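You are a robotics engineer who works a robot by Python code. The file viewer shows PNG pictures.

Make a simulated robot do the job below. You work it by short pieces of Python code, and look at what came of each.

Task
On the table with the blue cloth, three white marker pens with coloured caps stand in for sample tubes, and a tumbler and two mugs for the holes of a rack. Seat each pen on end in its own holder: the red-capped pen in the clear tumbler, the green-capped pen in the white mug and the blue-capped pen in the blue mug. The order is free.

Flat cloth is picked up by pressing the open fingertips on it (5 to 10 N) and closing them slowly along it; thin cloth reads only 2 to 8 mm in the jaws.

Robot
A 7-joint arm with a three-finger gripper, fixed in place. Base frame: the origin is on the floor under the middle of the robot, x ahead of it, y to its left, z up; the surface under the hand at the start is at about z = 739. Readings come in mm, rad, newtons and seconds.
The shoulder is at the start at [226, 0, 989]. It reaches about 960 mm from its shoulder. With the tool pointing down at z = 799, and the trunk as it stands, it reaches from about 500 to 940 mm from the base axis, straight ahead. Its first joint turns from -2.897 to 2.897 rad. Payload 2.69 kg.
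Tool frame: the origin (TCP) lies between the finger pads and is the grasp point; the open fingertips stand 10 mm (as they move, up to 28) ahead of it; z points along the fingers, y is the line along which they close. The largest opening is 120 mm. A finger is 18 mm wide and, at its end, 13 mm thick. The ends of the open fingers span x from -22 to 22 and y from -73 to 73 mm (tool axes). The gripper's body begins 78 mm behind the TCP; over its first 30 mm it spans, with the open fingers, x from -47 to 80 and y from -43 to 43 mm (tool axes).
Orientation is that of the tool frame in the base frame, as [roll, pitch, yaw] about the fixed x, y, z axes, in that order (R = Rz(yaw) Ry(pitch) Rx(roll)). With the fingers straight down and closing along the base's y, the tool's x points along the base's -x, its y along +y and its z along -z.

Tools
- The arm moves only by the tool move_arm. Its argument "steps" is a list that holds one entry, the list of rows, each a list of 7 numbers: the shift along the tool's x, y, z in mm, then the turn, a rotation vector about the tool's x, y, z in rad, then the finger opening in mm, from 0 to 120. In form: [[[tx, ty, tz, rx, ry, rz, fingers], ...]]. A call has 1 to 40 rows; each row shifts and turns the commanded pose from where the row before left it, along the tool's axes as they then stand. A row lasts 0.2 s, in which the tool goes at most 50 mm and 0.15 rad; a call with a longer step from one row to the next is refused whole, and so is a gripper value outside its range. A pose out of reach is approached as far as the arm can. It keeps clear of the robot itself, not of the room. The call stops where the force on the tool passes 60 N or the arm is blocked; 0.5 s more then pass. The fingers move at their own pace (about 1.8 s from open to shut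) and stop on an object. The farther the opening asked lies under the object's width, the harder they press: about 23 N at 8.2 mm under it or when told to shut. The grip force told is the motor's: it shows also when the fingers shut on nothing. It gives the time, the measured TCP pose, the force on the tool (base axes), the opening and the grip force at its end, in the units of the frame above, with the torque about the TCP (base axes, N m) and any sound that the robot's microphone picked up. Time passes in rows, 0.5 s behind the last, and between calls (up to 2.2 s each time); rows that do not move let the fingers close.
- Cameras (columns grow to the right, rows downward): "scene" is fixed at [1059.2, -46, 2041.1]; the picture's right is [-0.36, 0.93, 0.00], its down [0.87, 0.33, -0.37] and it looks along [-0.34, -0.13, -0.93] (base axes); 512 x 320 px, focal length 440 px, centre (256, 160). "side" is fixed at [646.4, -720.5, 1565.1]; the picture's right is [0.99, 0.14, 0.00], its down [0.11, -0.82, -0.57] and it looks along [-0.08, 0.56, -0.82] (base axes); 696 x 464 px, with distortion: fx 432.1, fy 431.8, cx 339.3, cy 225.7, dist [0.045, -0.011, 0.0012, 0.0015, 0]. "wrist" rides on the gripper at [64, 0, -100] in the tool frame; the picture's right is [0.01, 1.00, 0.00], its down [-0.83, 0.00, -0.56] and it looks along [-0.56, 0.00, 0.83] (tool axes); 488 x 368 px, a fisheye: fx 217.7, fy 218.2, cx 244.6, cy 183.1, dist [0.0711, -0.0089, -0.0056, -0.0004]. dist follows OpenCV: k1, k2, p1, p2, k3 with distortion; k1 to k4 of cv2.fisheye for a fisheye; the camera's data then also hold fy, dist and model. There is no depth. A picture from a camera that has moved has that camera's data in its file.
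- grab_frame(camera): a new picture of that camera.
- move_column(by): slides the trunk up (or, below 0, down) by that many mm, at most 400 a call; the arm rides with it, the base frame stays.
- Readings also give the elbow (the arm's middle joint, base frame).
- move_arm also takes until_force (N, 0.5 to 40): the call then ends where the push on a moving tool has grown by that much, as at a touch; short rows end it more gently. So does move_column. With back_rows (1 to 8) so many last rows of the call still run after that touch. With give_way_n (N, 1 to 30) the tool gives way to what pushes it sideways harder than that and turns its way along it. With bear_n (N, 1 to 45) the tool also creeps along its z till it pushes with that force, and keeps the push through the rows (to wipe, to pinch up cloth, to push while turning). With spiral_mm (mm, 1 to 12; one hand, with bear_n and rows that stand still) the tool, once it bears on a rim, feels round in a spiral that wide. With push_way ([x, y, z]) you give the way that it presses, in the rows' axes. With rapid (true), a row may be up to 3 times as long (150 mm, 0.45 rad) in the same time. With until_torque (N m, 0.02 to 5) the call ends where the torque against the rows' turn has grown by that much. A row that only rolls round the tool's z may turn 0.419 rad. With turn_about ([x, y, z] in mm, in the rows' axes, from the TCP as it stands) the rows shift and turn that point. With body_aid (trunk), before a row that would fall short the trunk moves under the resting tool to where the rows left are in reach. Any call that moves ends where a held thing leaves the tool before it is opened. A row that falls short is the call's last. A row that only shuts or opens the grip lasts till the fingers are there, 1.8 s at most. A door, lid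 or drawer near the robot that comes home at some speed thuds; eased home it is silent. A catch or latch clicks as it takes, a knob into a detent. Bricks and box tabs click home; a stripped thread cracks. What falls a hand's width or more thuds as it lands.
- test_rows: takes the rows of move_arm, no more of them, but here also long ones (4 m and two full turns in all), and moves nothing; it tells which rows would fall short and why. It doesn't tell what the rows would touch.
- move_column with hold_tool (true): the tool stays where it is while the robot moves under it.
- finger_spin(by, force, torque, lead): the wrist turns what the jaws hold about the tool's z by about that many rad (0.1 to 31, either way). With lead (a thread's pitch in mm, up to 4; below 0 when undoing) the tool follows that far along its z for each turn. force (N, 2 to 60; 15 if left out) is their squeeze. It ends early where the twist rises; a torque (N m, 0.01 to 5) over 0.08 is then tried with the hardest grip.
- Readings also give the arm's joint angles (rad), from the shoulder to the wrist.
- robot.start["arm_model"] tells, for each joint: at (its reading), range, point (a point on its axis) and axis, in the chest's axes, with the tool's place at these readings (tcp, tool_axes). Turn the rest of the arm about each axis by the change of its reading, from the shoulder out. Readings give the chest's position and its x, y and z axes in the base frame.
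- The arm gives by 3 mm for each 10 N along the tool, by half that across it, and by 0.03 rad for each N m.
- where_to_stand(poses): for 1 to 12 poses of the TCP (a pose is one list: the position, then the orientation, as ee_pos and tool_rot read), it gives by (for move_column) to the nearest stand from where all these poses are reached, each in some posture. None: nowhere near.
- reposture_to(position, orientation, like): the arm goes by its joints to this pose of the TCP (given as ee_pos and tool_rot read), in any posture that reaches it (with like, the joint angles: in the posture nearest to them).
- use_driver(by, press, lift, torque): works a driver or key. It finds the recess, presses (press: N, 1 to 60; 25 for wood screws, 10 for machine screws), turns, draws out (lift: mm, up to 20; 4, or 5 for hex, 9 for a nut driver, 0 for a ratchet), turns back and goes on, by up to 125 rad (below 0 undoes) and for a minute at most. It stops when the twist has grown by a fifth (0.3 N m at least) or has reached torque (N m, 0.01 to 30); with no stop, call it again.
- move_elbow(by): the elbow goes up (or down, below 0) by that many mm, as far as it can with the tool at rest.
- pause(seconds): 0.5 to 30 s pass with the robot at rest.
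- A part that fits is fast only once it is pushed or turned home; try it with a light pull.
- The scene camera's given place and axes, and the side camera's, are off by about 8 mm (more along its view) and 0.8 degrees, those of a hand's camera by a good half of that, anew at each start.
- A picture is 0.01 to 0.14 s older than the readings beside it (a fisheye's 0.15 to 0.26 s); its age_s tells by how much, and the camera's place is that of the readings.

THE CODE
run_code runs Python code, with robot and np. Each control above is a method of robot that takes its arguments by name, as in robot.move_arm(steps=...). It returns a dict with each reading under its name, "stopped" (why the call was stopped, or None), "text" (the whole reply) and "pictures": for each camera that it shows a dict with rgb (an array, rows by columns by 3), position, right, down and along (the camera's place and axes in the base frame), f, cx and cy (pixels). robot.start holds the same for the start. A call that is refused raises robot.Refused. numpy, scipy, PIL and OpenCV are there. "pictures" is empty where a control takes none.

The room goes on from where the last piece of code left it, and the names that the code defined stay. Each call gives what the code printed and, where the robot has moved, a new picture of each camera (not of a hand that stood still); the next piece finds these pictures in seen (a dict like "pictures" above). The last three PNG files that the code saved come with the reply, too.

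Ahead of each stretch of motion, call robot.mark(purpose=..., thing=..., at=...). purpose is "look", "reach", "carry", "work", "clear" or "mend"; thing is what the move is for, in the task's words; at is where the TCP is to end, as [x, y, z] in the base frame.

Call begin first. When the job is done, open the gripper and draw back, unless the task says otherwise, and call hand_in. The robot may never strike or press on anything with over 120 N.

Request:
begin()

```text
The code runs in /workdir/runs/start0.
time_s: 0.0
ee_pos: [273.0, -208.5, 973.3]
tool_rot: [-3.14, 0.0, 3.141]
force: [-0.1, -0.4, -0.2]
moment: [-0.01, 0.0, 0.0]
gripper_width: 119.9
grip_force: 0.1
joint angles: [0.03, 1.796, 0.799, 2.463, 0.808, 1.826, 0.454]
elbow: [568.7, -35.9, 1095.5]
trunk travel left (down, up): [-566.0, 47.0]
chest position: [126.4, -0.7, 988.3]
chest axes: [[1.0, 0.0002, 0.0], [-0.0002, 1.0, 0.0], [0.0, 0.0, 1.0]]
at 0 s; pictures: scene, wrist, side
```

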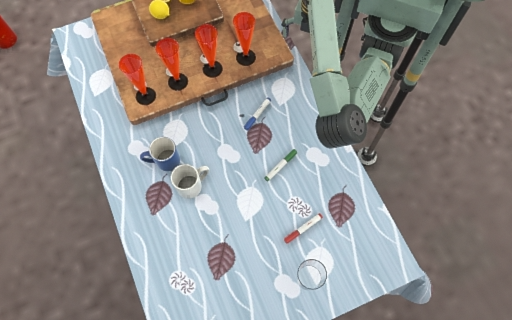

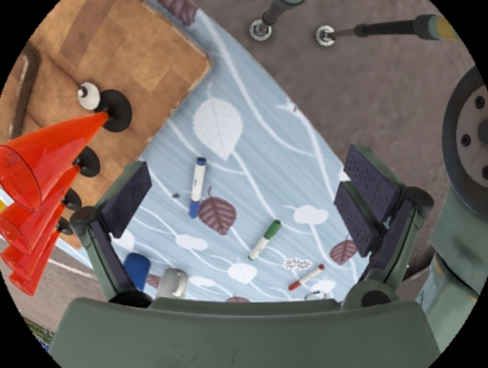

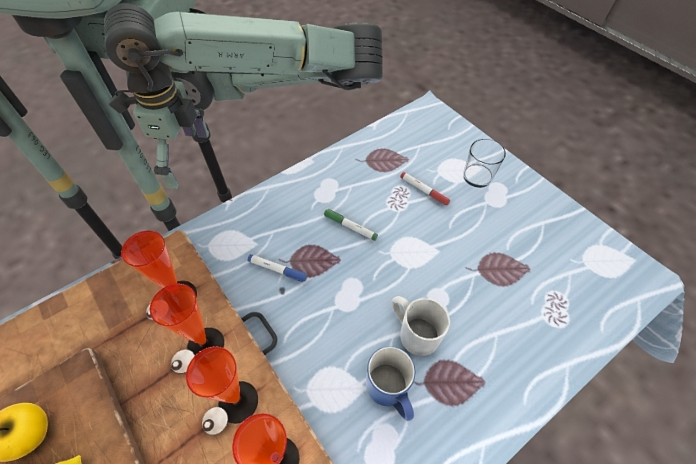

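```python
from PIL import Image
import cv2
print(robot.start.keys())
for k,v in robot.start.items():
    if k!='pictures' and k!='text': print(k,v)
P0=robot.start['pictures']
for k,v in P0.items():
    print(k,{a:(b if a!='rgb' else b.shape) for a,b in v.items()})
def crop(p,box,s,name):
    im=Image.fromarray(p['rgb']).crop(box)
    im=im.resize((im.width*s,im.height*s),Image.BICUBIC); im.save(name)
crop(P0['scene'],(120,70,370,310),5,'a.png')
crop(P0['side'],(220,110,540,440),4,'b.png')
crop(P0['wrist'],(100,130,360,320),5,'c.png')
```

```text
dict_keys(['stopped', 'text', 'time_s', 'ee_pos', 'tool_rot', 'force', 'moment', 'gripper_width', 'grip_force', 'joint angles', 'elbow', 'trunk travel left (down, up)', 'chest position', 'chest axes', 'pictures', 'arm_model'])
stopped None
time_s 0.0
ee_pos [273.0, -208.5, 973.3]
tool_rot [-3.14, 0.0, 3.141]
force [-0.1, -0.4, -0.2]
moment [-0.01, 0.0, 0.0]
gripper_width 119.9
grip_force 0.1
joint angles [0.03, 1.796, 0.799, 2.463, 0.808, 1.826, 0.454]
elbow [568.7, -35.9, 1095.5]
trunk travel left (down, up) [-566.0, 47.0]
chest position [126.4, -0.7, 988.3]
chest axes [[1.0, 0.0002, 0.0], [-0.0002, 1.0, 0.0], [0.0, 0.0, 1.0]]
arm_model {'at': [0.03002, 1.79664, 0.79936, 2.46318, 0.80809, 1.82544, 0.45344], 'range': [[-2.86234, 2.86234], [-1.15192, 2.16421], [-2.56563, 2.56563], [0.03491, 2.56563], [-2.86234, 2.86234], [-2.00713, 2.00713], [-3.00197, 3.00197]], 'point': [[100.0, 0.0, 100.0], [100.0, 0.0, 0.0], [205.2, -3.2, 24.2], [444.4, -35.7, 104.6], [360.9, -104.7, 157.2], [148.0, -208.5, 218.9], [148.0, -208.6, 148.9]], 'axis': [[0.0, 0.0, -1.0], [-0.0301, -0.9995, 0.0], [0.9742, -0.0293, 0.2239], [0.1395, -0.7017, -0.6987], [-0.8699, -0.4239, 0.2521], [0.4384, -0.8988, 0.0013], [0.0004, -0.0013, -1.0]], 'slides': [False,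 False, False, False, False, False, False], 'tcp': [148.1, -208.8, -16.5], 'tool_axes': [[-1.0, -0.0003, -0.0004], [-0.0003, 1.0, -0.0013], [0.0004, -0.0013, -1.0]]}
scene {'position': array([1059.2,  -46. , 2041.1]), 'right': array([-0.3564,  0.9343,  0.    ]), 'down': array([ 0.8693,  0.3316, -0.3666]), 'along': array([-0.3425, -0.1307, -0.9304]), 'f': 439.6, 'cx': 256.0, 'cy': 160.0, 'age_s': 0.021, 'rgb': (320, 512, 3)}
wrist {'position': array([ 209.6, -208.5, 1073.9]), 'right': array([-4.3e-03,  1.0e+00, -6.0e-04]), 'down': array([0.8314, 0.004 , 0.5557]), 'along': array([ 0.5557,  0.0019, -0.8314]), 'f': 217.7, 'cx': 244.6, 'cy': 183.1, 'fy': 218.2, 'dist': array([ 0.0711, -0.0089, -0.0056, -0.0004]), 'model': 'fisheye', 'age_s': 0.18, 'rgb': (368, 488, 3)}
side {'position': array([ 646.4, -720.5, 1565.1]), 'right': array([0.9905, 0.1372, 0.    ]), 'down': array([ 0.1129, -0.8152, -0.5681]), 'along': array([-0.0779,  0.5627, -0.823 ]), 'f': 432.1, 'cx': 339.3, 'cy': 225.7, 'fy': 431.8, 'dist': array([ 0.045 , -0.011 ,  0.0012,  0.0015,  0.    ]), 'model': 'radial', 'age_s': 0.022, 'rgb': (464, 696, 3)}
at 0 s; pictures: a.png, b.png, c.png
```

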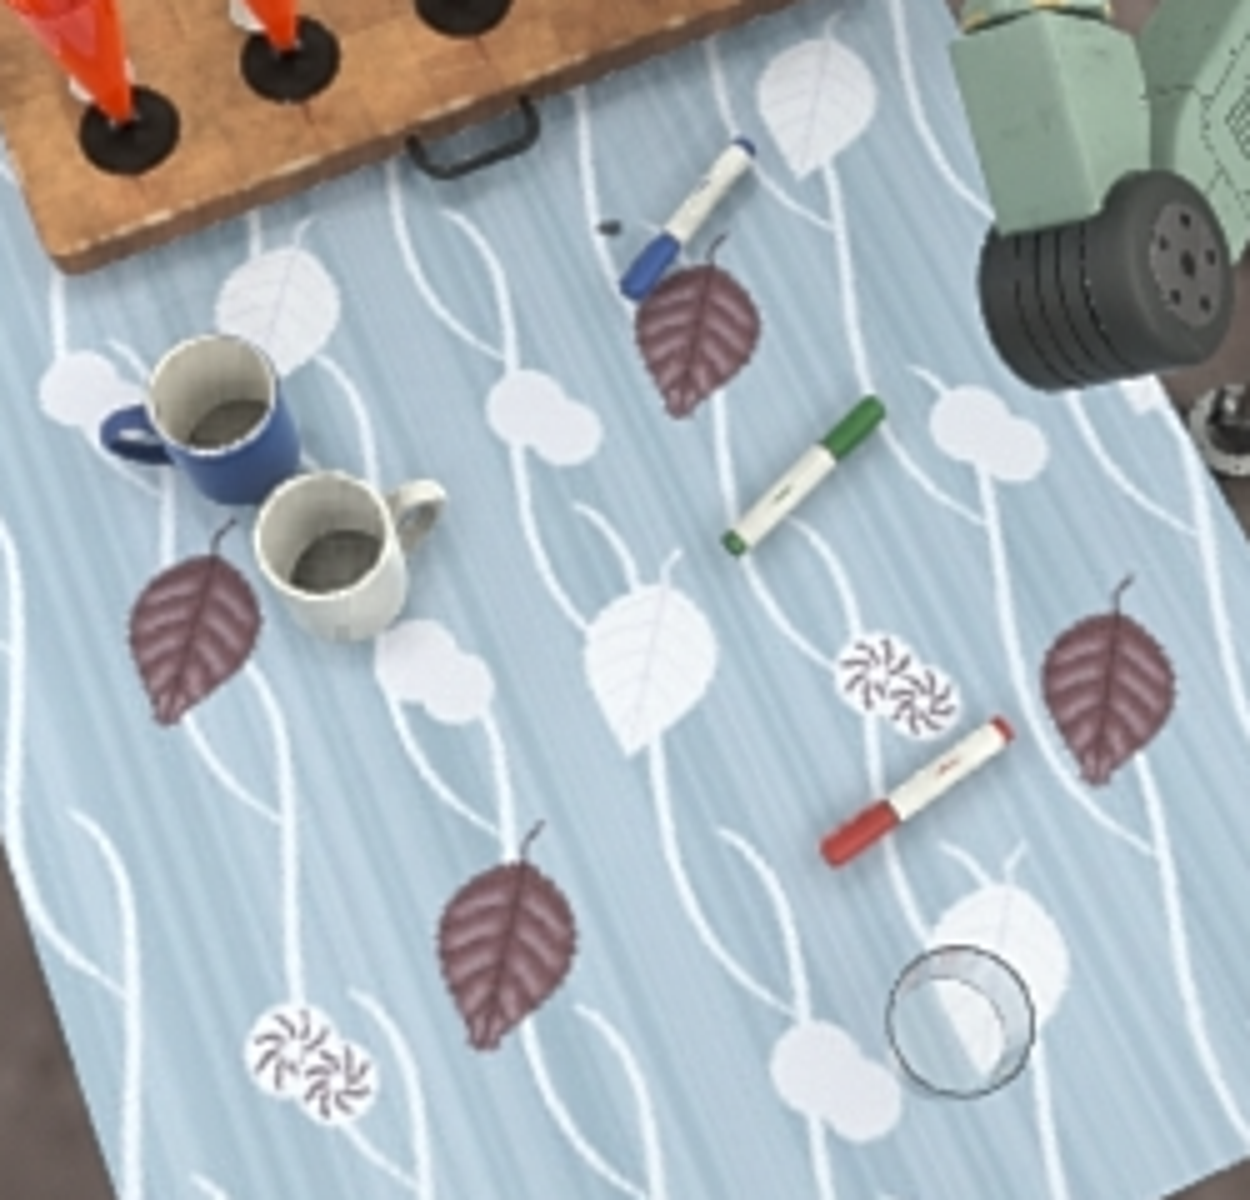

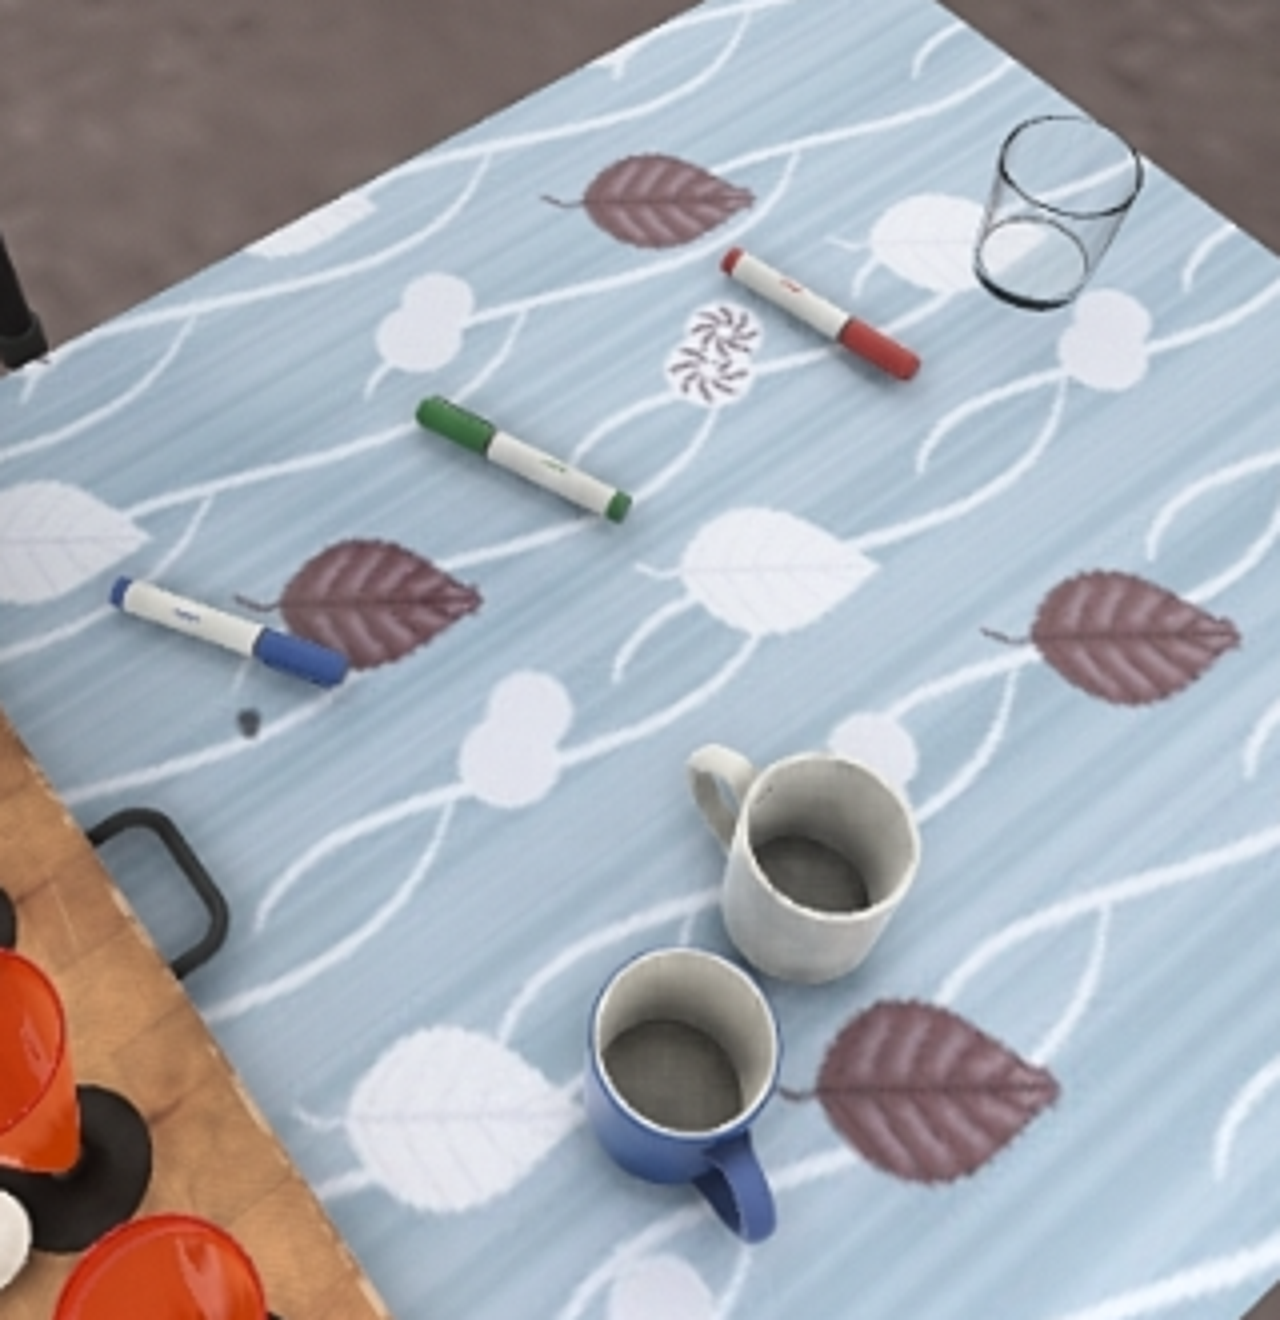

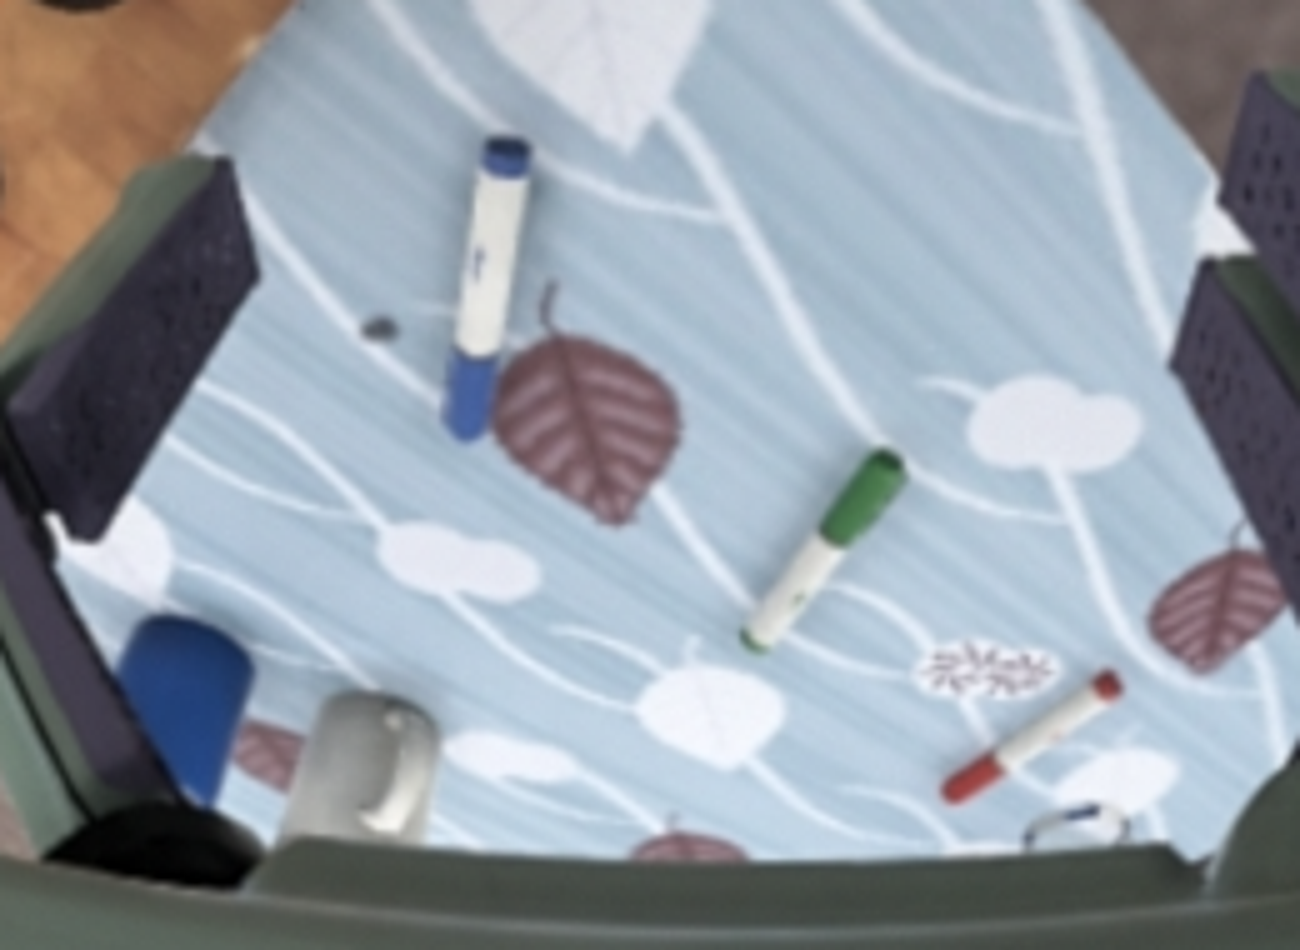

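```python
from scipy.spatial.transform import Rotation as Rot
from scipy.optimize import least_squares
np.set_printoptions(precision=3,suppress=True,linewidth=160)
def camR(p):
    M=np.array([p['right'],p['down'],p['along']]).T
    u,s,vt=np.linalg.svd(M); return u@vt
def Kof(p): return np.array([[p['f'],0,p['cx']],[0,p.get('fy',p['f']),p['cy']],[0,0,1.]])
def proj(p,X):
    X=np.atleast_2d(np.array(X,float)); Xc=(X-p['position'])@camR(p)
    m=p.get('model')
    if m=='fisheye':
        r=np.hypot(Xc[:,0],Xc[:,1]); th=np.arctan2(r,Xc[:,2]); k=p['dist']
        td=th*(1+k[0]*th**2+k[1]*th**4+k[2]*th**6+k[3]*th**8)
        x=Xc[:,0]/np.maximum(r,1e-9)*td; y=Xc[:,1]/np.maximum(r,1e-9)*td
    else:
        x=Xc[:,0]/Xc[:,2]; y=Xc[:,1]/Xc[:,2]
        if m=='radial':
            k1,k2,p1,p2,k3=p['dist']; r2=x*x+y*y; g=1+k1*r2+k2*r2**2+k3*r2**3
            x,y=x*g+2*p1*x*y+p2*(r2+2*x*x), y*g+p1*(r2+2*y*y)+2*p2*x*y
    return np.stack([p['f']*x+p['cx'],p.get('fy',p['f'])*y+p['cy']],1)
def ray(p,uv):
    uv=np.array(uv,float).reshape(-1,1,2); m=p.get('model')
    if m=='fisheye': n=cv2.fisheye.undistortPoints(uv,Kof(p),np.array(p['dist'],float))
    elif m=='radial': n=cv2.undistortPoints(uv,Kof(p),np.array(p['dist'],float))
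    else: n=cv2.undistortPoints(uv,Kof(p),None)
    n=n.reshape(-1,2); d=np.c_[n,np.ones(len(n))]@camR(p).T
    return d/np.linalg.norm(d,axis=1,keepdims=True)
def onz(p,uv,z):
    d=ray(p,uv); return p['position']+d*((z-p['position'][2])/d[:,2])[:,None]
def tri(obs):
    A=np.zeros((3,3));b=np.zeros(3)
    for p,uv in obs:
        d=ray(p,uv)[0]; M=np.eye(3)-np.outer(d,d); A+=M; b+=M@p['position']
    X=np.linalg.solve(A,b)
    return X,[np.round(proj(p,X)[0]-uv,1) for p,uv in obs]
sc=lambda u,v:np.array([120+u/5,70+v/5]); sd=lambda u,v:np.array([220+u/4,110+v/4]); wr=lambda u,v:np.array([100+u/5,130+v/5])
F={'b_tail':(sc(746,146),sd(114,591),wr(507,148)),'b_cap':(sc(628,292),sd(345,672),wr(464,430)),
'g_cap':(sc(879,403),sd(420,410),wr(888,460)),'g_tail':(sc(731,547),sd(628,510),wr(752,643)),
'r_tail':(sc(1008,725),sd(726,259),wr(1112,680)),'r_cap':(sc(826,857),sd(916,369),wr(948,796)),
'spot':(sc(610,228),sd(248,721),wr(379,329)),
'leaf1tip':(sc(803,178),sd(151,538),wr(627,155)),
'leaf2tip':(sc(632,757),sd(880,567),wr(724,772)),
'dleaf1tip':(sc(678,418),sd(483,600),wr(620,526)),
'dleaf2tip':(sc(1096,787),sd(755,201),wr(1198,675)),
'dleaf1stem':(sc(724,236),sd(236,598),wr(552,283)),
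}
cams=[P0['scene'],P0['side'],P0['wrist']]
for k,v in F.items():
    print(k,tri(list(zip(cams,v))),tri(list(zip(cams,v))[:2])[0]); print('    ',[onz(c,u,739 if '_' not in k else 748)[0].round(1) for c,u in zip(cams,v)])
def ortho(p,z,x0=250,x1=1050,y0=-550,y1=350,s=1):
    xs=np.arange(x0,x1,s);ys=np.arange(y0,y1,s)
    Y,X=np.meshgrid(ys,xs); pts=np.c_[X.ravel(),Y.ravel(),np.full(X.size,z)]
    uv=proj(p,pts).reshape(X.shape+(2,)).astype(np.float32)
    return cv2.remap(p['rgb'],uv[...,0]-.5,uv[...,1]-.5,cv2.INTER_CUBIC)
for c,n in zip(cams,'abc'): Image.fromarray(ortho(c,739)).save(n+'.png')
```

```text
b_tail (array([ 376.374, -272.318,  754.551]), [array([-3.6,  1.5]), array([-4. , -2.3]), array([ 4.5, -0. ])]) [ 373.186 -266.68   745.449]
     [array([ 363.3, -264.3,  748. ]), array([ 384.4, -273.2,  748. ]), array([ 379.8, -281.5,  748. ])]
b_cap (array([ 506.001, -305.048,  753.99 ]), [array([-3.5,  2.2]), array([-5.9, -2. ]), array([3.4, 1. ])]) [ 507.27  -301.204  753.563]
     [array([ 492. , -298.6,  748. ]), array([ 518.1, -304.9,  748. ]), array([ 508.9, -313.6,  748. ])]
g_cap (array([ 521.252, -130.098,  752.414]), [array([-4.1,  2.1]), array([-4.1, -1.2]), array([4.5, 0.4])]) [ 520.312 -123.836  749.804]
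     [array([ 507.8, -120.5,  748. ]), array([ 530.6, -129.1,  748. ]), array([ 524.1, -138.8,  748. ])]
g_tail (array([ 645.673, -184.028,  753.109]), [array([-4.2,  2.3]), array([-5.2, -1.2]), array([3.6, 0.9])]) [ 646.502 -179.021  753.984]
     [array([ 632.4, -174.9,  748. ]), array([ 657.6, -182.2,  748. ]), array([ 648.7, -192.6,  748. ])]
r_tail (array([691.933,  10.644, 751.083]), [array([-4.3,  2.5]), array([-3.8, -0.6]), array([3.6, 0.6])]) [691.453  15.85  752.529]
     [array([679.1,  20.5, 748. ]), array([701.6,  12.8, 748. ]), array([692.4,   1.4, 748. ])]
r_cap (array([805.614, -63.956, 753.602]), [array([-4.1,  2.5]), array([-4.9, -0.3]), array([2.8, 1. ])]) [806.124 -60.428 758.511]
     [array([793.4, -55.3, 748. ]), array([818.1, -58.8, 748. ]), array([808.6, -71.2, 748. ])]
spot (array([ 461.179, -334.979,  745.02 ]), [array([-3.2,  1.7]), array([-5. , -2.2]), array([3.3, 0.6])]) [ 461.192 -331.086  741.084]
     [array([ 448.6, -328.7,  739. ]), array([ 471.4, -335.6,  739. ]), array([ 464.3, -344. ,  739. ])]
leaf1tip (array([ 383.628, -231.442,  746.372]), [array([-4.3,  2. ]), array([-4.7, -2.4]), array([5.4, 0.1])]) [ 380.41  -224.521  737.516]
     [array([ 367.7, -221.7,  739. ]), array([ 393.2, -231.8,  739. ]), array([ 387.4, -241.4,  739. ])]
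leaf2tip (array([ 787.39 , -195.899,  742.654]), [array([-4.8,  1.8]), array([-5.2, -1. ]), array([3.3, 0.8])]) [ 788.278 -190.217  742.979]
     [array([ 776.2, -185. ,  739. ]), array([ 799.5, -194.6,  739. ]), array([ 789.2, -205.6,  739. ])]
dleaf1tip (array([ 572.365, -245.794,  742.967]), [array([-3.7,  2.1]), array([-5.2, -1.7]), array([3.2, 0.8])]) [ 573.143 -241.525  742.406]
     [array([ 559.7, -237.9,  739. ]), array([ 583.9, -246.2,  739. ]), array([ 574.2, -253.4,  739. ])]
dleaf2tip (array([707.936,  70.837, 741.809]), [array([-4.8,  2.8]), array([-3.8, -0.5]), array([3.8, 0.6])]) [707.029  76.653 743.517]
     [array([694.,  82., 739.]), array([717.9,  73.1, 739. ]), array([707.5,  59.6, 739. ])]
dleaf1stem (array([ 439.452, -263.463,  744.113]), [array([-3.4,  1.7]), array([-4.5, -1.7]), array([4.1, 0.6])]) [ 438.851 -258.421  739.706]
     [array([ 427.2, -255.9,  739. ]), array([ 449. , -263.5,  739. ]), array([ 441.7, -272.1,  739. ])]
at 0 s; pictures: a.png, b.png, c.png
```

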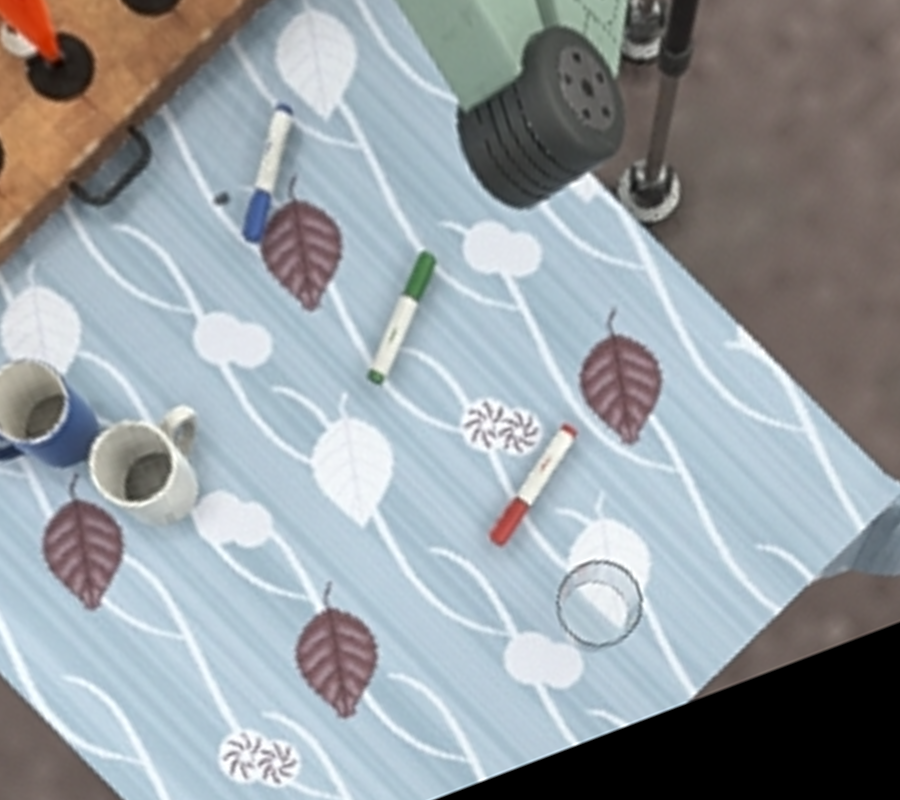

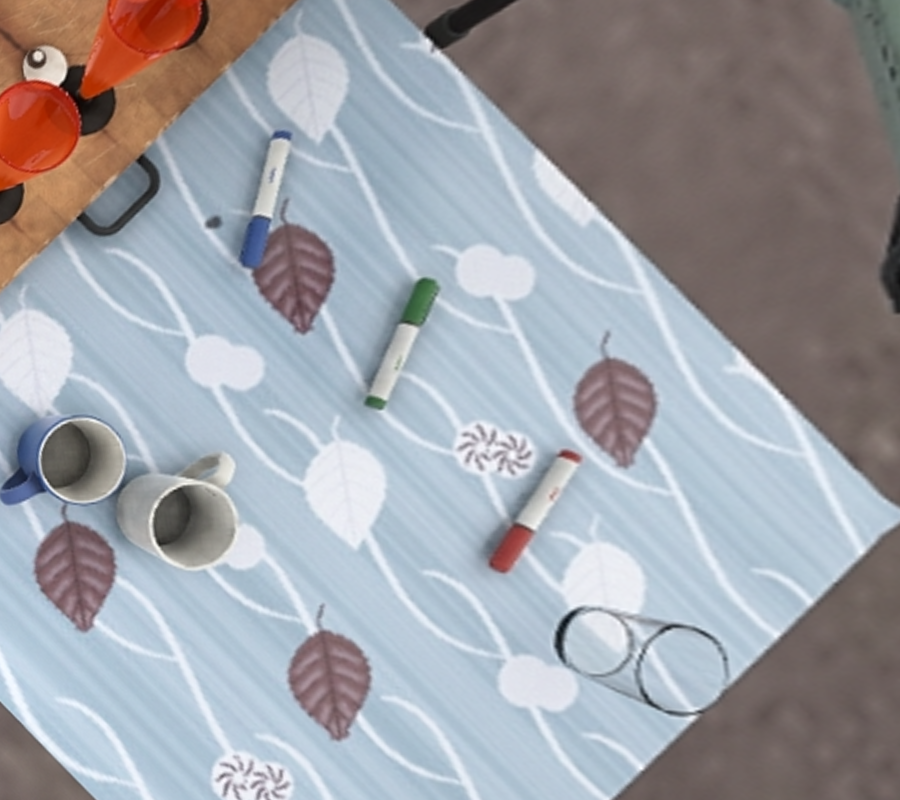

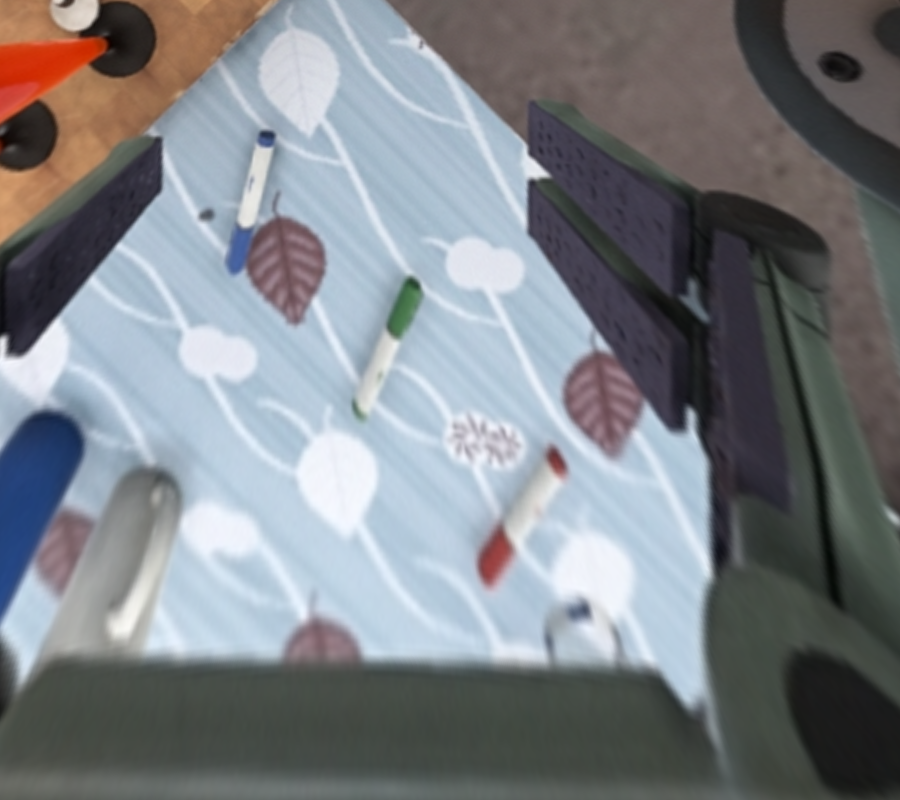

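```python
def corr(p,d):
    q=dict(p); R=camR(p); R2=R@Rot.from_rotvec(d[3:6]).as_matrix()
    q['position']=p['position']+R@d[:3]; q['right'],q['down'],q['along']=R2.T; return q
CAL={'scene':np.zeros(6),'side':np.zeros(6),'wrist':np.zeros(6),'z':739.}
def C(p):
    n={'fisheye':'wrist','radial':'side'}.get(p.get('model'),'scene'); return corr(p,CAL[n])
def cname(p): return {'fisheye':'wrist','radial':'side'}.get(p.get('model'),'scene')
pairs=[]  # (picA,uvA,picB,uvB,dz,sigma)
for k,v in F.items():
    dz=9 if '_' in k else 0
    pairs.append((cams[1],v[1][None],cams[0],v[0][None],dz,1.)); pairs.append((cams[1],v[1][None],cams[2],v[2][None],dz,1.))
def solve(pairs,zsig=2.,z0=739.):
    def res(x):
        D={'scene':x[:6],'side':x[6:12],'wrist':x[12:18]}; r=[]
        for a,ua,b,ub,dz,s in pairs:
            X=onz(corr(a,D[cname(a)]),ua,x[18]+dz); r.append(((proj(corr(b,D[cname(b)]),X)-ub)/s).ravel())
        r=np.concatenate(r); r=np.sign(r)*np.sqrt(2*4*(np.sqrt(1+r*r/4)-1))
        s1=np.array([5,5,9,.009,.009,.009])
        return np.r_[r,x[:6]/s1,x[6:12]/s1,x[12:18]/(s1*.55),(x[18]-z0)/zsig]
    x0=np.r_[CAL['scene'],CAL['side'],CAL['wrist'],CAL['z']]
    s=least_squares(res,x0,x_scale=np.r_[[5,5,5,.01,.01,.01]*3,1]); x=s.x
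    CAL.update(scene=x[:6],side=x[6:12],wrist=x[12:18],z=x[18]); 
    print('rms',np.sqrt(np.mean(s.fun[:-19]**2)),len(s.fun)); print(CAL); print('sd',np.sqrt(np.diag(np.linalg.inv(s.jac.T@s.jac))))
solve(pairs)
def gray(im):
    g=im.astype(np.float32)[...,0]; return cv2.GaussianBlur(g,(0,0),1.2)-cv2.GaussianBlur(g,(0,0),12)
def match(a,b,h=24,w=7,step=24,thr=.85,maxd=None):
    A=gray(ortho(C(a),CAL['z'],250,1100,-650,350));B=gray(ortho(C(b),CAL['z'],250,1100,-650,350)); Xa=[];Xb=[]
    for i in range(h+w,A.shape[0]-h-w,step):
        for j in range(h+w,A.shape[1]-h-w,step):
            X=np.array([250+i,-650+j,CAL['z']])
            if maxd and np.linalg.norm(X-b['position'])>maxd: continue
            T=A[i-h:i+h+1,j-h:j+h+1]
            gy,gx=np.gradient(T); ev=np.linalg.eigvalsh([[np.mean(gx*gx),np.mean(gx*gy)],[np.mean(gx*gy),np.mean(gy*gy)]])
            if ev[0]<1.5 or ev[0]/ev[1]<.2: continue
            ok=True
            for p in (a,b):
                uv=proj(C(p),X+np.array([[h,h,0],[-h,h,0],[h,-h,0],[-h,-h,0]])*1.3); H,W=p['rgb'].shape[:2]
                if (uv<0).any() or (uv[:,0]>W).any() or (uv[:,1]>H).any(): ok=False
            if not ok: continue
            m=cv2.matchTemplate(B[i-h-w:i+h+w+1,j-h-w:j+h+w+1],T,cv2.TM_CCOEFF_NORMED)
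            _,mx,_,(u,v)=cv2.minMaxLoc(m)
            if mx<thr or u in(0,2*w) or v in (0,2*w): continue
            du=.5*(m[v,u-1]-m[v,u+1])/(m[v,u-1]-2*m[v,u]+m[v,u+1]); dv=.5*(m[v-1,u]-m[v+1,u])/(m[v-1,u]-2*m[v,u]+m[v+1,u])
            if not oncloth(X,h): continue
            Xa.append(X); Xb.append(X+[v+dv-w,u+du-w,0])
    if not Xa: return None
    Xa=np.array(Xa);Xb=np.array(Xb); print(len(Xa),'matches, mean',(Xb-Xa).mean(0),'sd',(Xb-Xa).std(0))
    return (a,proj(C(a),Xa),b,proj(C(b),Xb),0,.5)
mask=np.zeros((464,696),np.uint8)
cv2.fillPoly(mask,[np.array([(190,224),(430,96),(675,281),(500,460),(340,460),(275,355),(280,320),(240,305)])],1)
for a,b in [((248,258),(306,278)),((325,212),(377,238)),((401,175),(449,202))]: cv2.line(mask,a,b,0,12)
for c,r in [((422,325),34),((400,305),14),((392,380),34),((405,408),14),((484,162),28)]: cv2.circle(mask,c,r,0,-1)
def oncloth(X,h):
    g=np.linspace(-h,h,5); pts=np.array([X+[a,b,0] for a in g for b in g]); uv=proj(C(P0['side']),pts).astype(int)
    if (uv<0).any() or (uv[:,0]>=696).any() or (uv[:,1]>=464).any(): return False
    return mask[uv[:,1],uv[:,0]].all()
M0=[match(cams[1],cams[0]),match(cams[1],cams[2],maxd=700)]
solve(M0)
for k,v in F.items():
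    print(k,tri([(C(c),u) for c,u in zip(cams,v)]))
crop(P0['side'],(355,280,465,430),8,'a.png'); crop(P0['scene'],(130,125,220,205),12,'b.png'); crop(P0['side'],(450,125,520,200),12,'c.png')
```

```text
rms 0.4315406849578084 67
{'scene': array([-2.853,  1.711,  0.886, -0.006, -0.012,  0.001]), 'side': array([-2.648,  2.99 ,  1.051, -0.002, -0.005, -0.   ]), 'wrist': array([ 1.437,  0.264, -1.419, -0.001,  0.002, -0.002]), 'z': np.float64(739.1858684189228)}
sd [4.648 4.654 7.691 0.004 0.004 0.006 4.317 4.162 5.596 0.004 0.005 0.004 2.58  2.486 3.565 0.004 0.004 0.004 1.879]
148 matches, mean [ 1.055 -0.669  0.   ] sd [0.688 0.414 0.   ]
62 matches, mean [-0.379  1.334  0.   ] sd [0.768 0.667 0.   ]
rms 0.15123302515249104 439
{'scene': array([-4.684,  4.418,  3.537, -0.003, -0.012, -0.003]), 'side': array([-3.158, -1.162, -1.391, -0.008, -0.005, -0.003]), 'wrist': array([ 0.844, -0.37 , -1.554, -0.002, -0.004, -0.004]), 'z': np.float64(739.1577574052518)}
sd [3.907 3.631 6.872 0.002 0.003 0.003 3.29  2.474 4.8   0.001 0.003 0.003 2.422 2.268 2.806 0.002 0.002 0.003 1.804]
b_tail (array([ 379.769, -282.504,  748.005]), [array([-0. , -0.4]), array([0.7, 0. ]), array([ 0.1, -0.3])])
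b_cap (array([ 510.546, -314.674,  749.313]), [array([-0. ,  0.3]), array([-0.7,  0.1]), array([0.1, 0.4])])
g_cap (array([ 524.012, -138.788,  748.252]), [array([-0.3, -0.1]), array([ 0.2, -0.1]), array([ 0.3, -0.2])])
g_tail (array([ 649.308, -192.111,  749.487]), [array([-0.4,  0.2]), array([-0.5, -0. ]), array([0.4, 0.1])])
r_tail (array([693.353,   2.563, 747.481]), [array([-0.3, -0.1]), array([ 0.1, -0. ]), array([ 0.3, -0.1])])
r_cap (array([808.092, -71.088, 750.305]), [array([-0.1,  0.2]), array([-0.4,  0.3]), array([0.2, 0.2])])
spot (array([ 465.696, -345.29 ,  739.701]), [array([ 0.1, -0.1]), array([0.1, 0.3]), array([0.2, 0.1])])
leaf1tip (array([ 386.741, -241.207,  740.008]), [array([-0.6,  0. ]), array([-0.1, -0.4]), array([ 0.7, -0.3])])
leaf2tip (array([ 791.374, -203.252,  739.557]), [array([-0.9, -0.2]), array([-0.2, -0. ]), array([ 1. , -0.1])])
dleaf1tip (array([ 576.55 , -254.609,  738.802]), [array([-0.1,  0.2]), array([-0.3, -0.1]), array([-0.,  0.])])
dleaf2tip (array([708.768,  62.525, 738.072]), [array([-0.8,  0.1]), array([-0.1, -0.1]), array([ 0.8, -0.1])])
dleaf1stem (array([ 443.268, -273.218,  738.472]), [array([ 0.2, -0.2]), array([0.2, 0.3]), array([0.1, 0.1])])
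at 0 s; pictures: a.png, b.png, c.png
```

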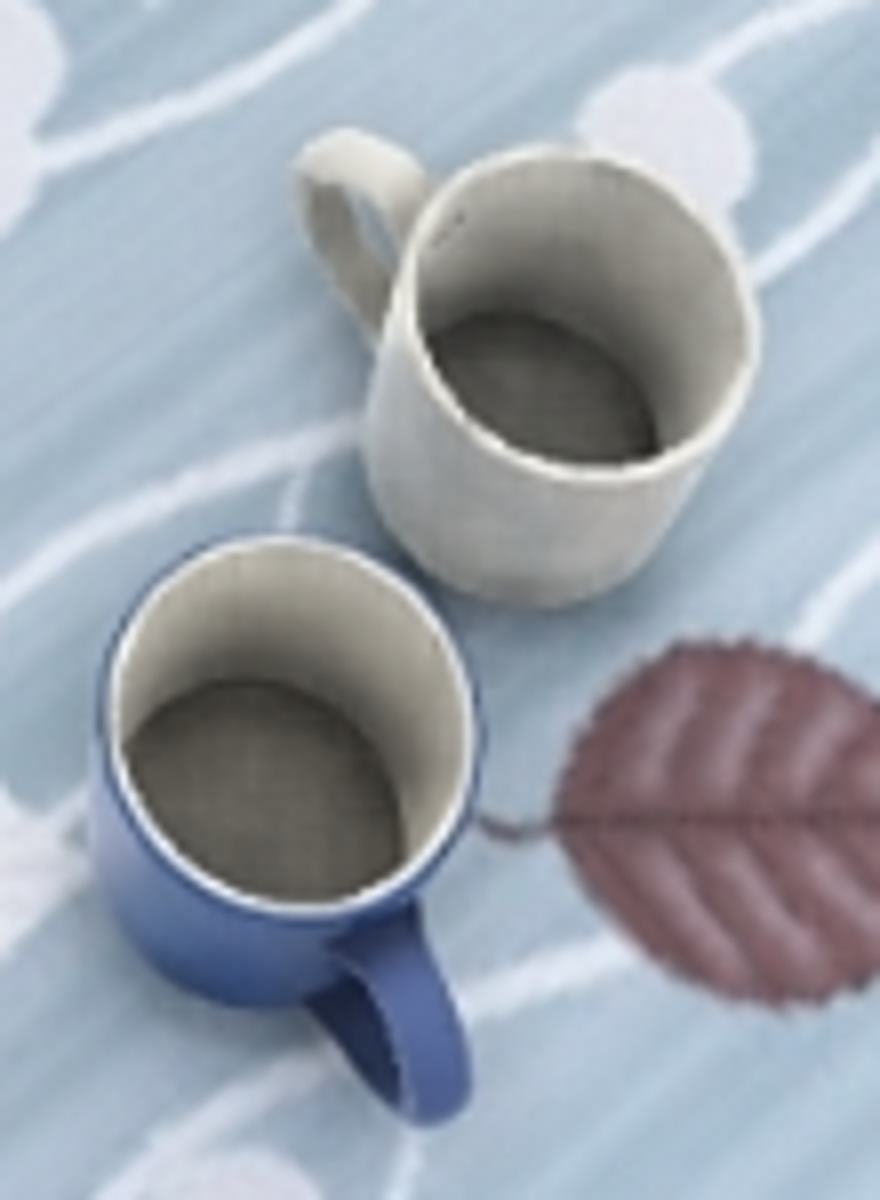

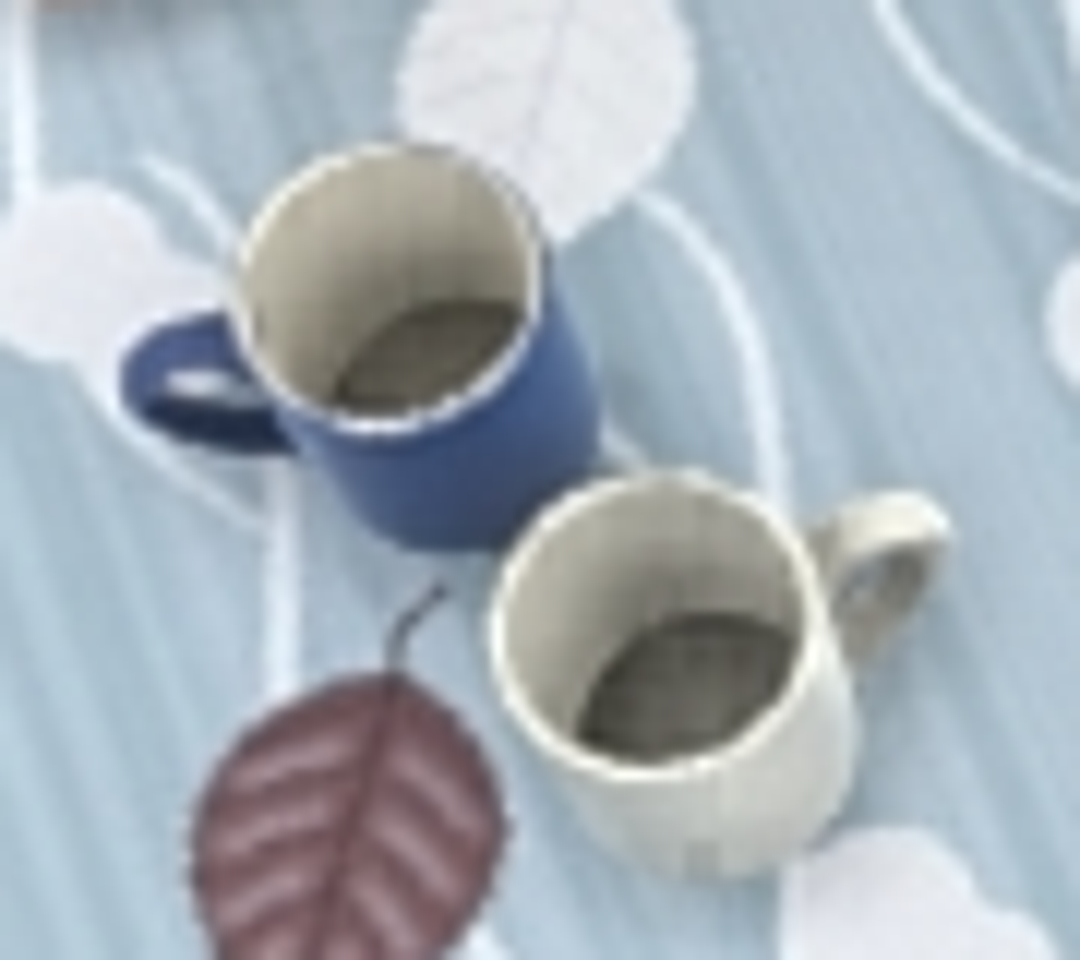

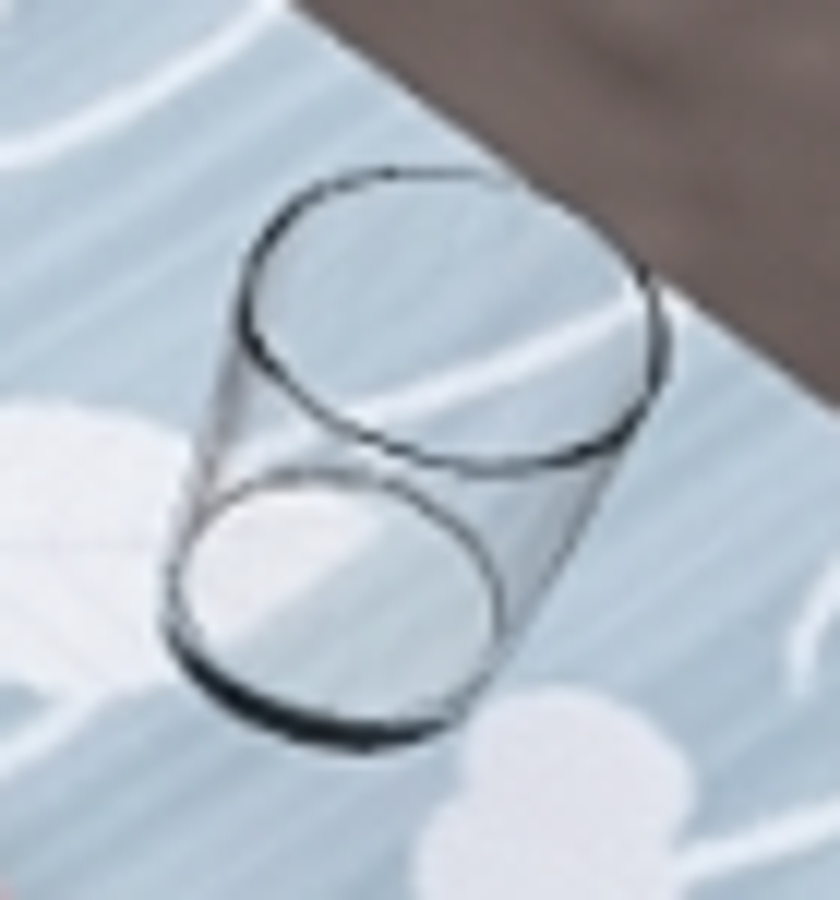

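```python
A_=lambda L:np.array(L)/8+[355,280]; B_=lambda L:np.array(L)/12+[130,125]; C_=lambda L:np.array(L)/12+[450,125]
RIM={'white':[(cams[1],A_([(545,151),(640,168),(720,240),(756,330),(730,415),(680,462),(605,475),(520,455),(440,385),(408,290),(425,220),(470,175)])),
 (cams[0],B_([(665,475),(760,505),(815,600),(790,700),(720,757),(640,772),(550,735),(497,635),(520,555),(580,497)]))],
 'blue':[(cams[1],A_([(275,538),(380,565),(450,640),(475,735),(455,830),(390,895),(305,912),(200,875),(135,800),(110,710),(130,625),(190,560)])),
 (cams[0],B_([(400,146),(490,180),(538,275),(510,360),(450,410),(370,427),(280,390),(236,295),(260,215),(320,163)]))],
 'tumbler':[(cams[1],C_([(400,173),(300,205),(247,300),(280,378),(370,440),(500,468),(600,448),(660,350),(640,270)])),
 (cams[0],np.array([sc(960,946),sc(1035,1020),sc(962,1097),sc(887,1022),sc(908,968),sc(1014,1074)]))]}
def fitrim(obs):
    p,uv=obs[0]; c=onz(C(p),uv,835).mean(0)
    def res(x): return np.concatenate([np.linalg.norm(onz(C(p),uv,x[2])[:,:2]-x[:2],axis=1)-x[3] for p,uv in obs])
    s=least_squares(res,np.r_[c,40]); return s.x,s.fun.std()
H={}
for k,o in RIM.items(): H[k],e=fitrim(o); print(k,H[k],e)
FL={'white':[(cams[1],A_([(430,335),(500,312),(580,335),(640,395),(658,445)])),(cams[0],B_([(578,725),(610,660),(660,625),(720,613),(790,628)]))],
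'blue':[(cams[1],A_([(130,745),(175,698),(245,680),(330,705),(385,770),(403,850)])),(cams[0],B_([(335,390),(370,340),(420,310),(470,301),(520,308)]))],
'tumbler':[(cams[1],C_([(320,473),(420,497),(500,610),(460,700),(370,728),(260,700),(180,590),(220,505)]))]}
for k,obs in FL.items():
    s=least_squares(lambda x:np.concatenate([np.linalg.norm(onz(C(p),uv,x[0])[:,:2]-H[k][:2],axis=1)-x[1] for p,uv in obs]),[745,35]); print(k,'floor',s.x,s.fun.std())
for a,b in [((243,20),(144,247)),((206,33),(174,303)),((168,48),(211,371)),((131,64),(260,440))]:
    print('glass',tri([(C(cams[0]),np.array(a)),(C(cams[1]),np.array(b))]))
# pens, enlarged
ims=[]
for k in 'gbr':
    t=tri([(C(c),u) for c,u in zip(cams,F[k+'_tail'])])[0]; c_=tri([(C(c),u) for c,u in zip(cams,F[k+'_cap'])])[0]
    a=c_-t;a[2]=0;L=np.linalg.norm(a);a/=L;n=np.cross([0,0,1],a);m=(t+c_)/2;m[2]=748.5; print(k,L,np.degrees(np.arctan2(a[1],a[0])))
    U,V=np.meshgrid(np.arange(-80,80,.125),np.arange(-20,20,.125)); pts=m+U[...,None]*a+V[...,None]*n
    uv=proj(C(cams[1]),pts.reshape(-1,3)).reshape(U.shape+(2,)).astype(np.float32)
    ims.append(cv2.remap(cams[1]['rgb'],uv[...,0]-.5,uv[...,1]-.5,cv2.INTER_CUBIC))
Image.fromarray(np.vstack(ims)).save('a.png')
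crop(P0['side'],(80,0,260,220),5,'b.png'); crop(P0['wrist'],(0,0,488,368),3,'c.png')
```

```text
white [ 753.849 -404.795  834.914   38.055] 0.631172080055294
blue [ 697.558 -503.732  835.904   37.728] 0.45933604333158085
tumbler [880.147  26.941 830.876  39.032] 0.4834326296306881
white floor [744.186  34.822] 0.3892375582875227
blue floor [744.223  34.269] 0.40351186009957385
tumbler floor [748.778  33.534] 1.0300902649405113
glass (array([ 280.996, -407.276,  974.75 ]), [array([-0.1,  0.3]), array([-0.5, -0.3])])
glass (array([ 361.263, -492.151,  972.427]), [array([-0.2,  0.3]), array([-0.6, -0.3])])
glass (array([ 443.582, -577.889,  964.525]), [array([-0.1,  0.2]), array([-0.4, -0.3])])
glass (array([ 532.177, -651.418,  968.45 ]), [array([ 0.1, -0.1]), array([0.1, 0.1])])
g 136.17007580458758 156.9464056916534
b 134.67544648489627 -13.819815639715387
r 136.34309946965752 -32.69649529761767
at 0 s; pictures: a.png, b.png, c.png
```

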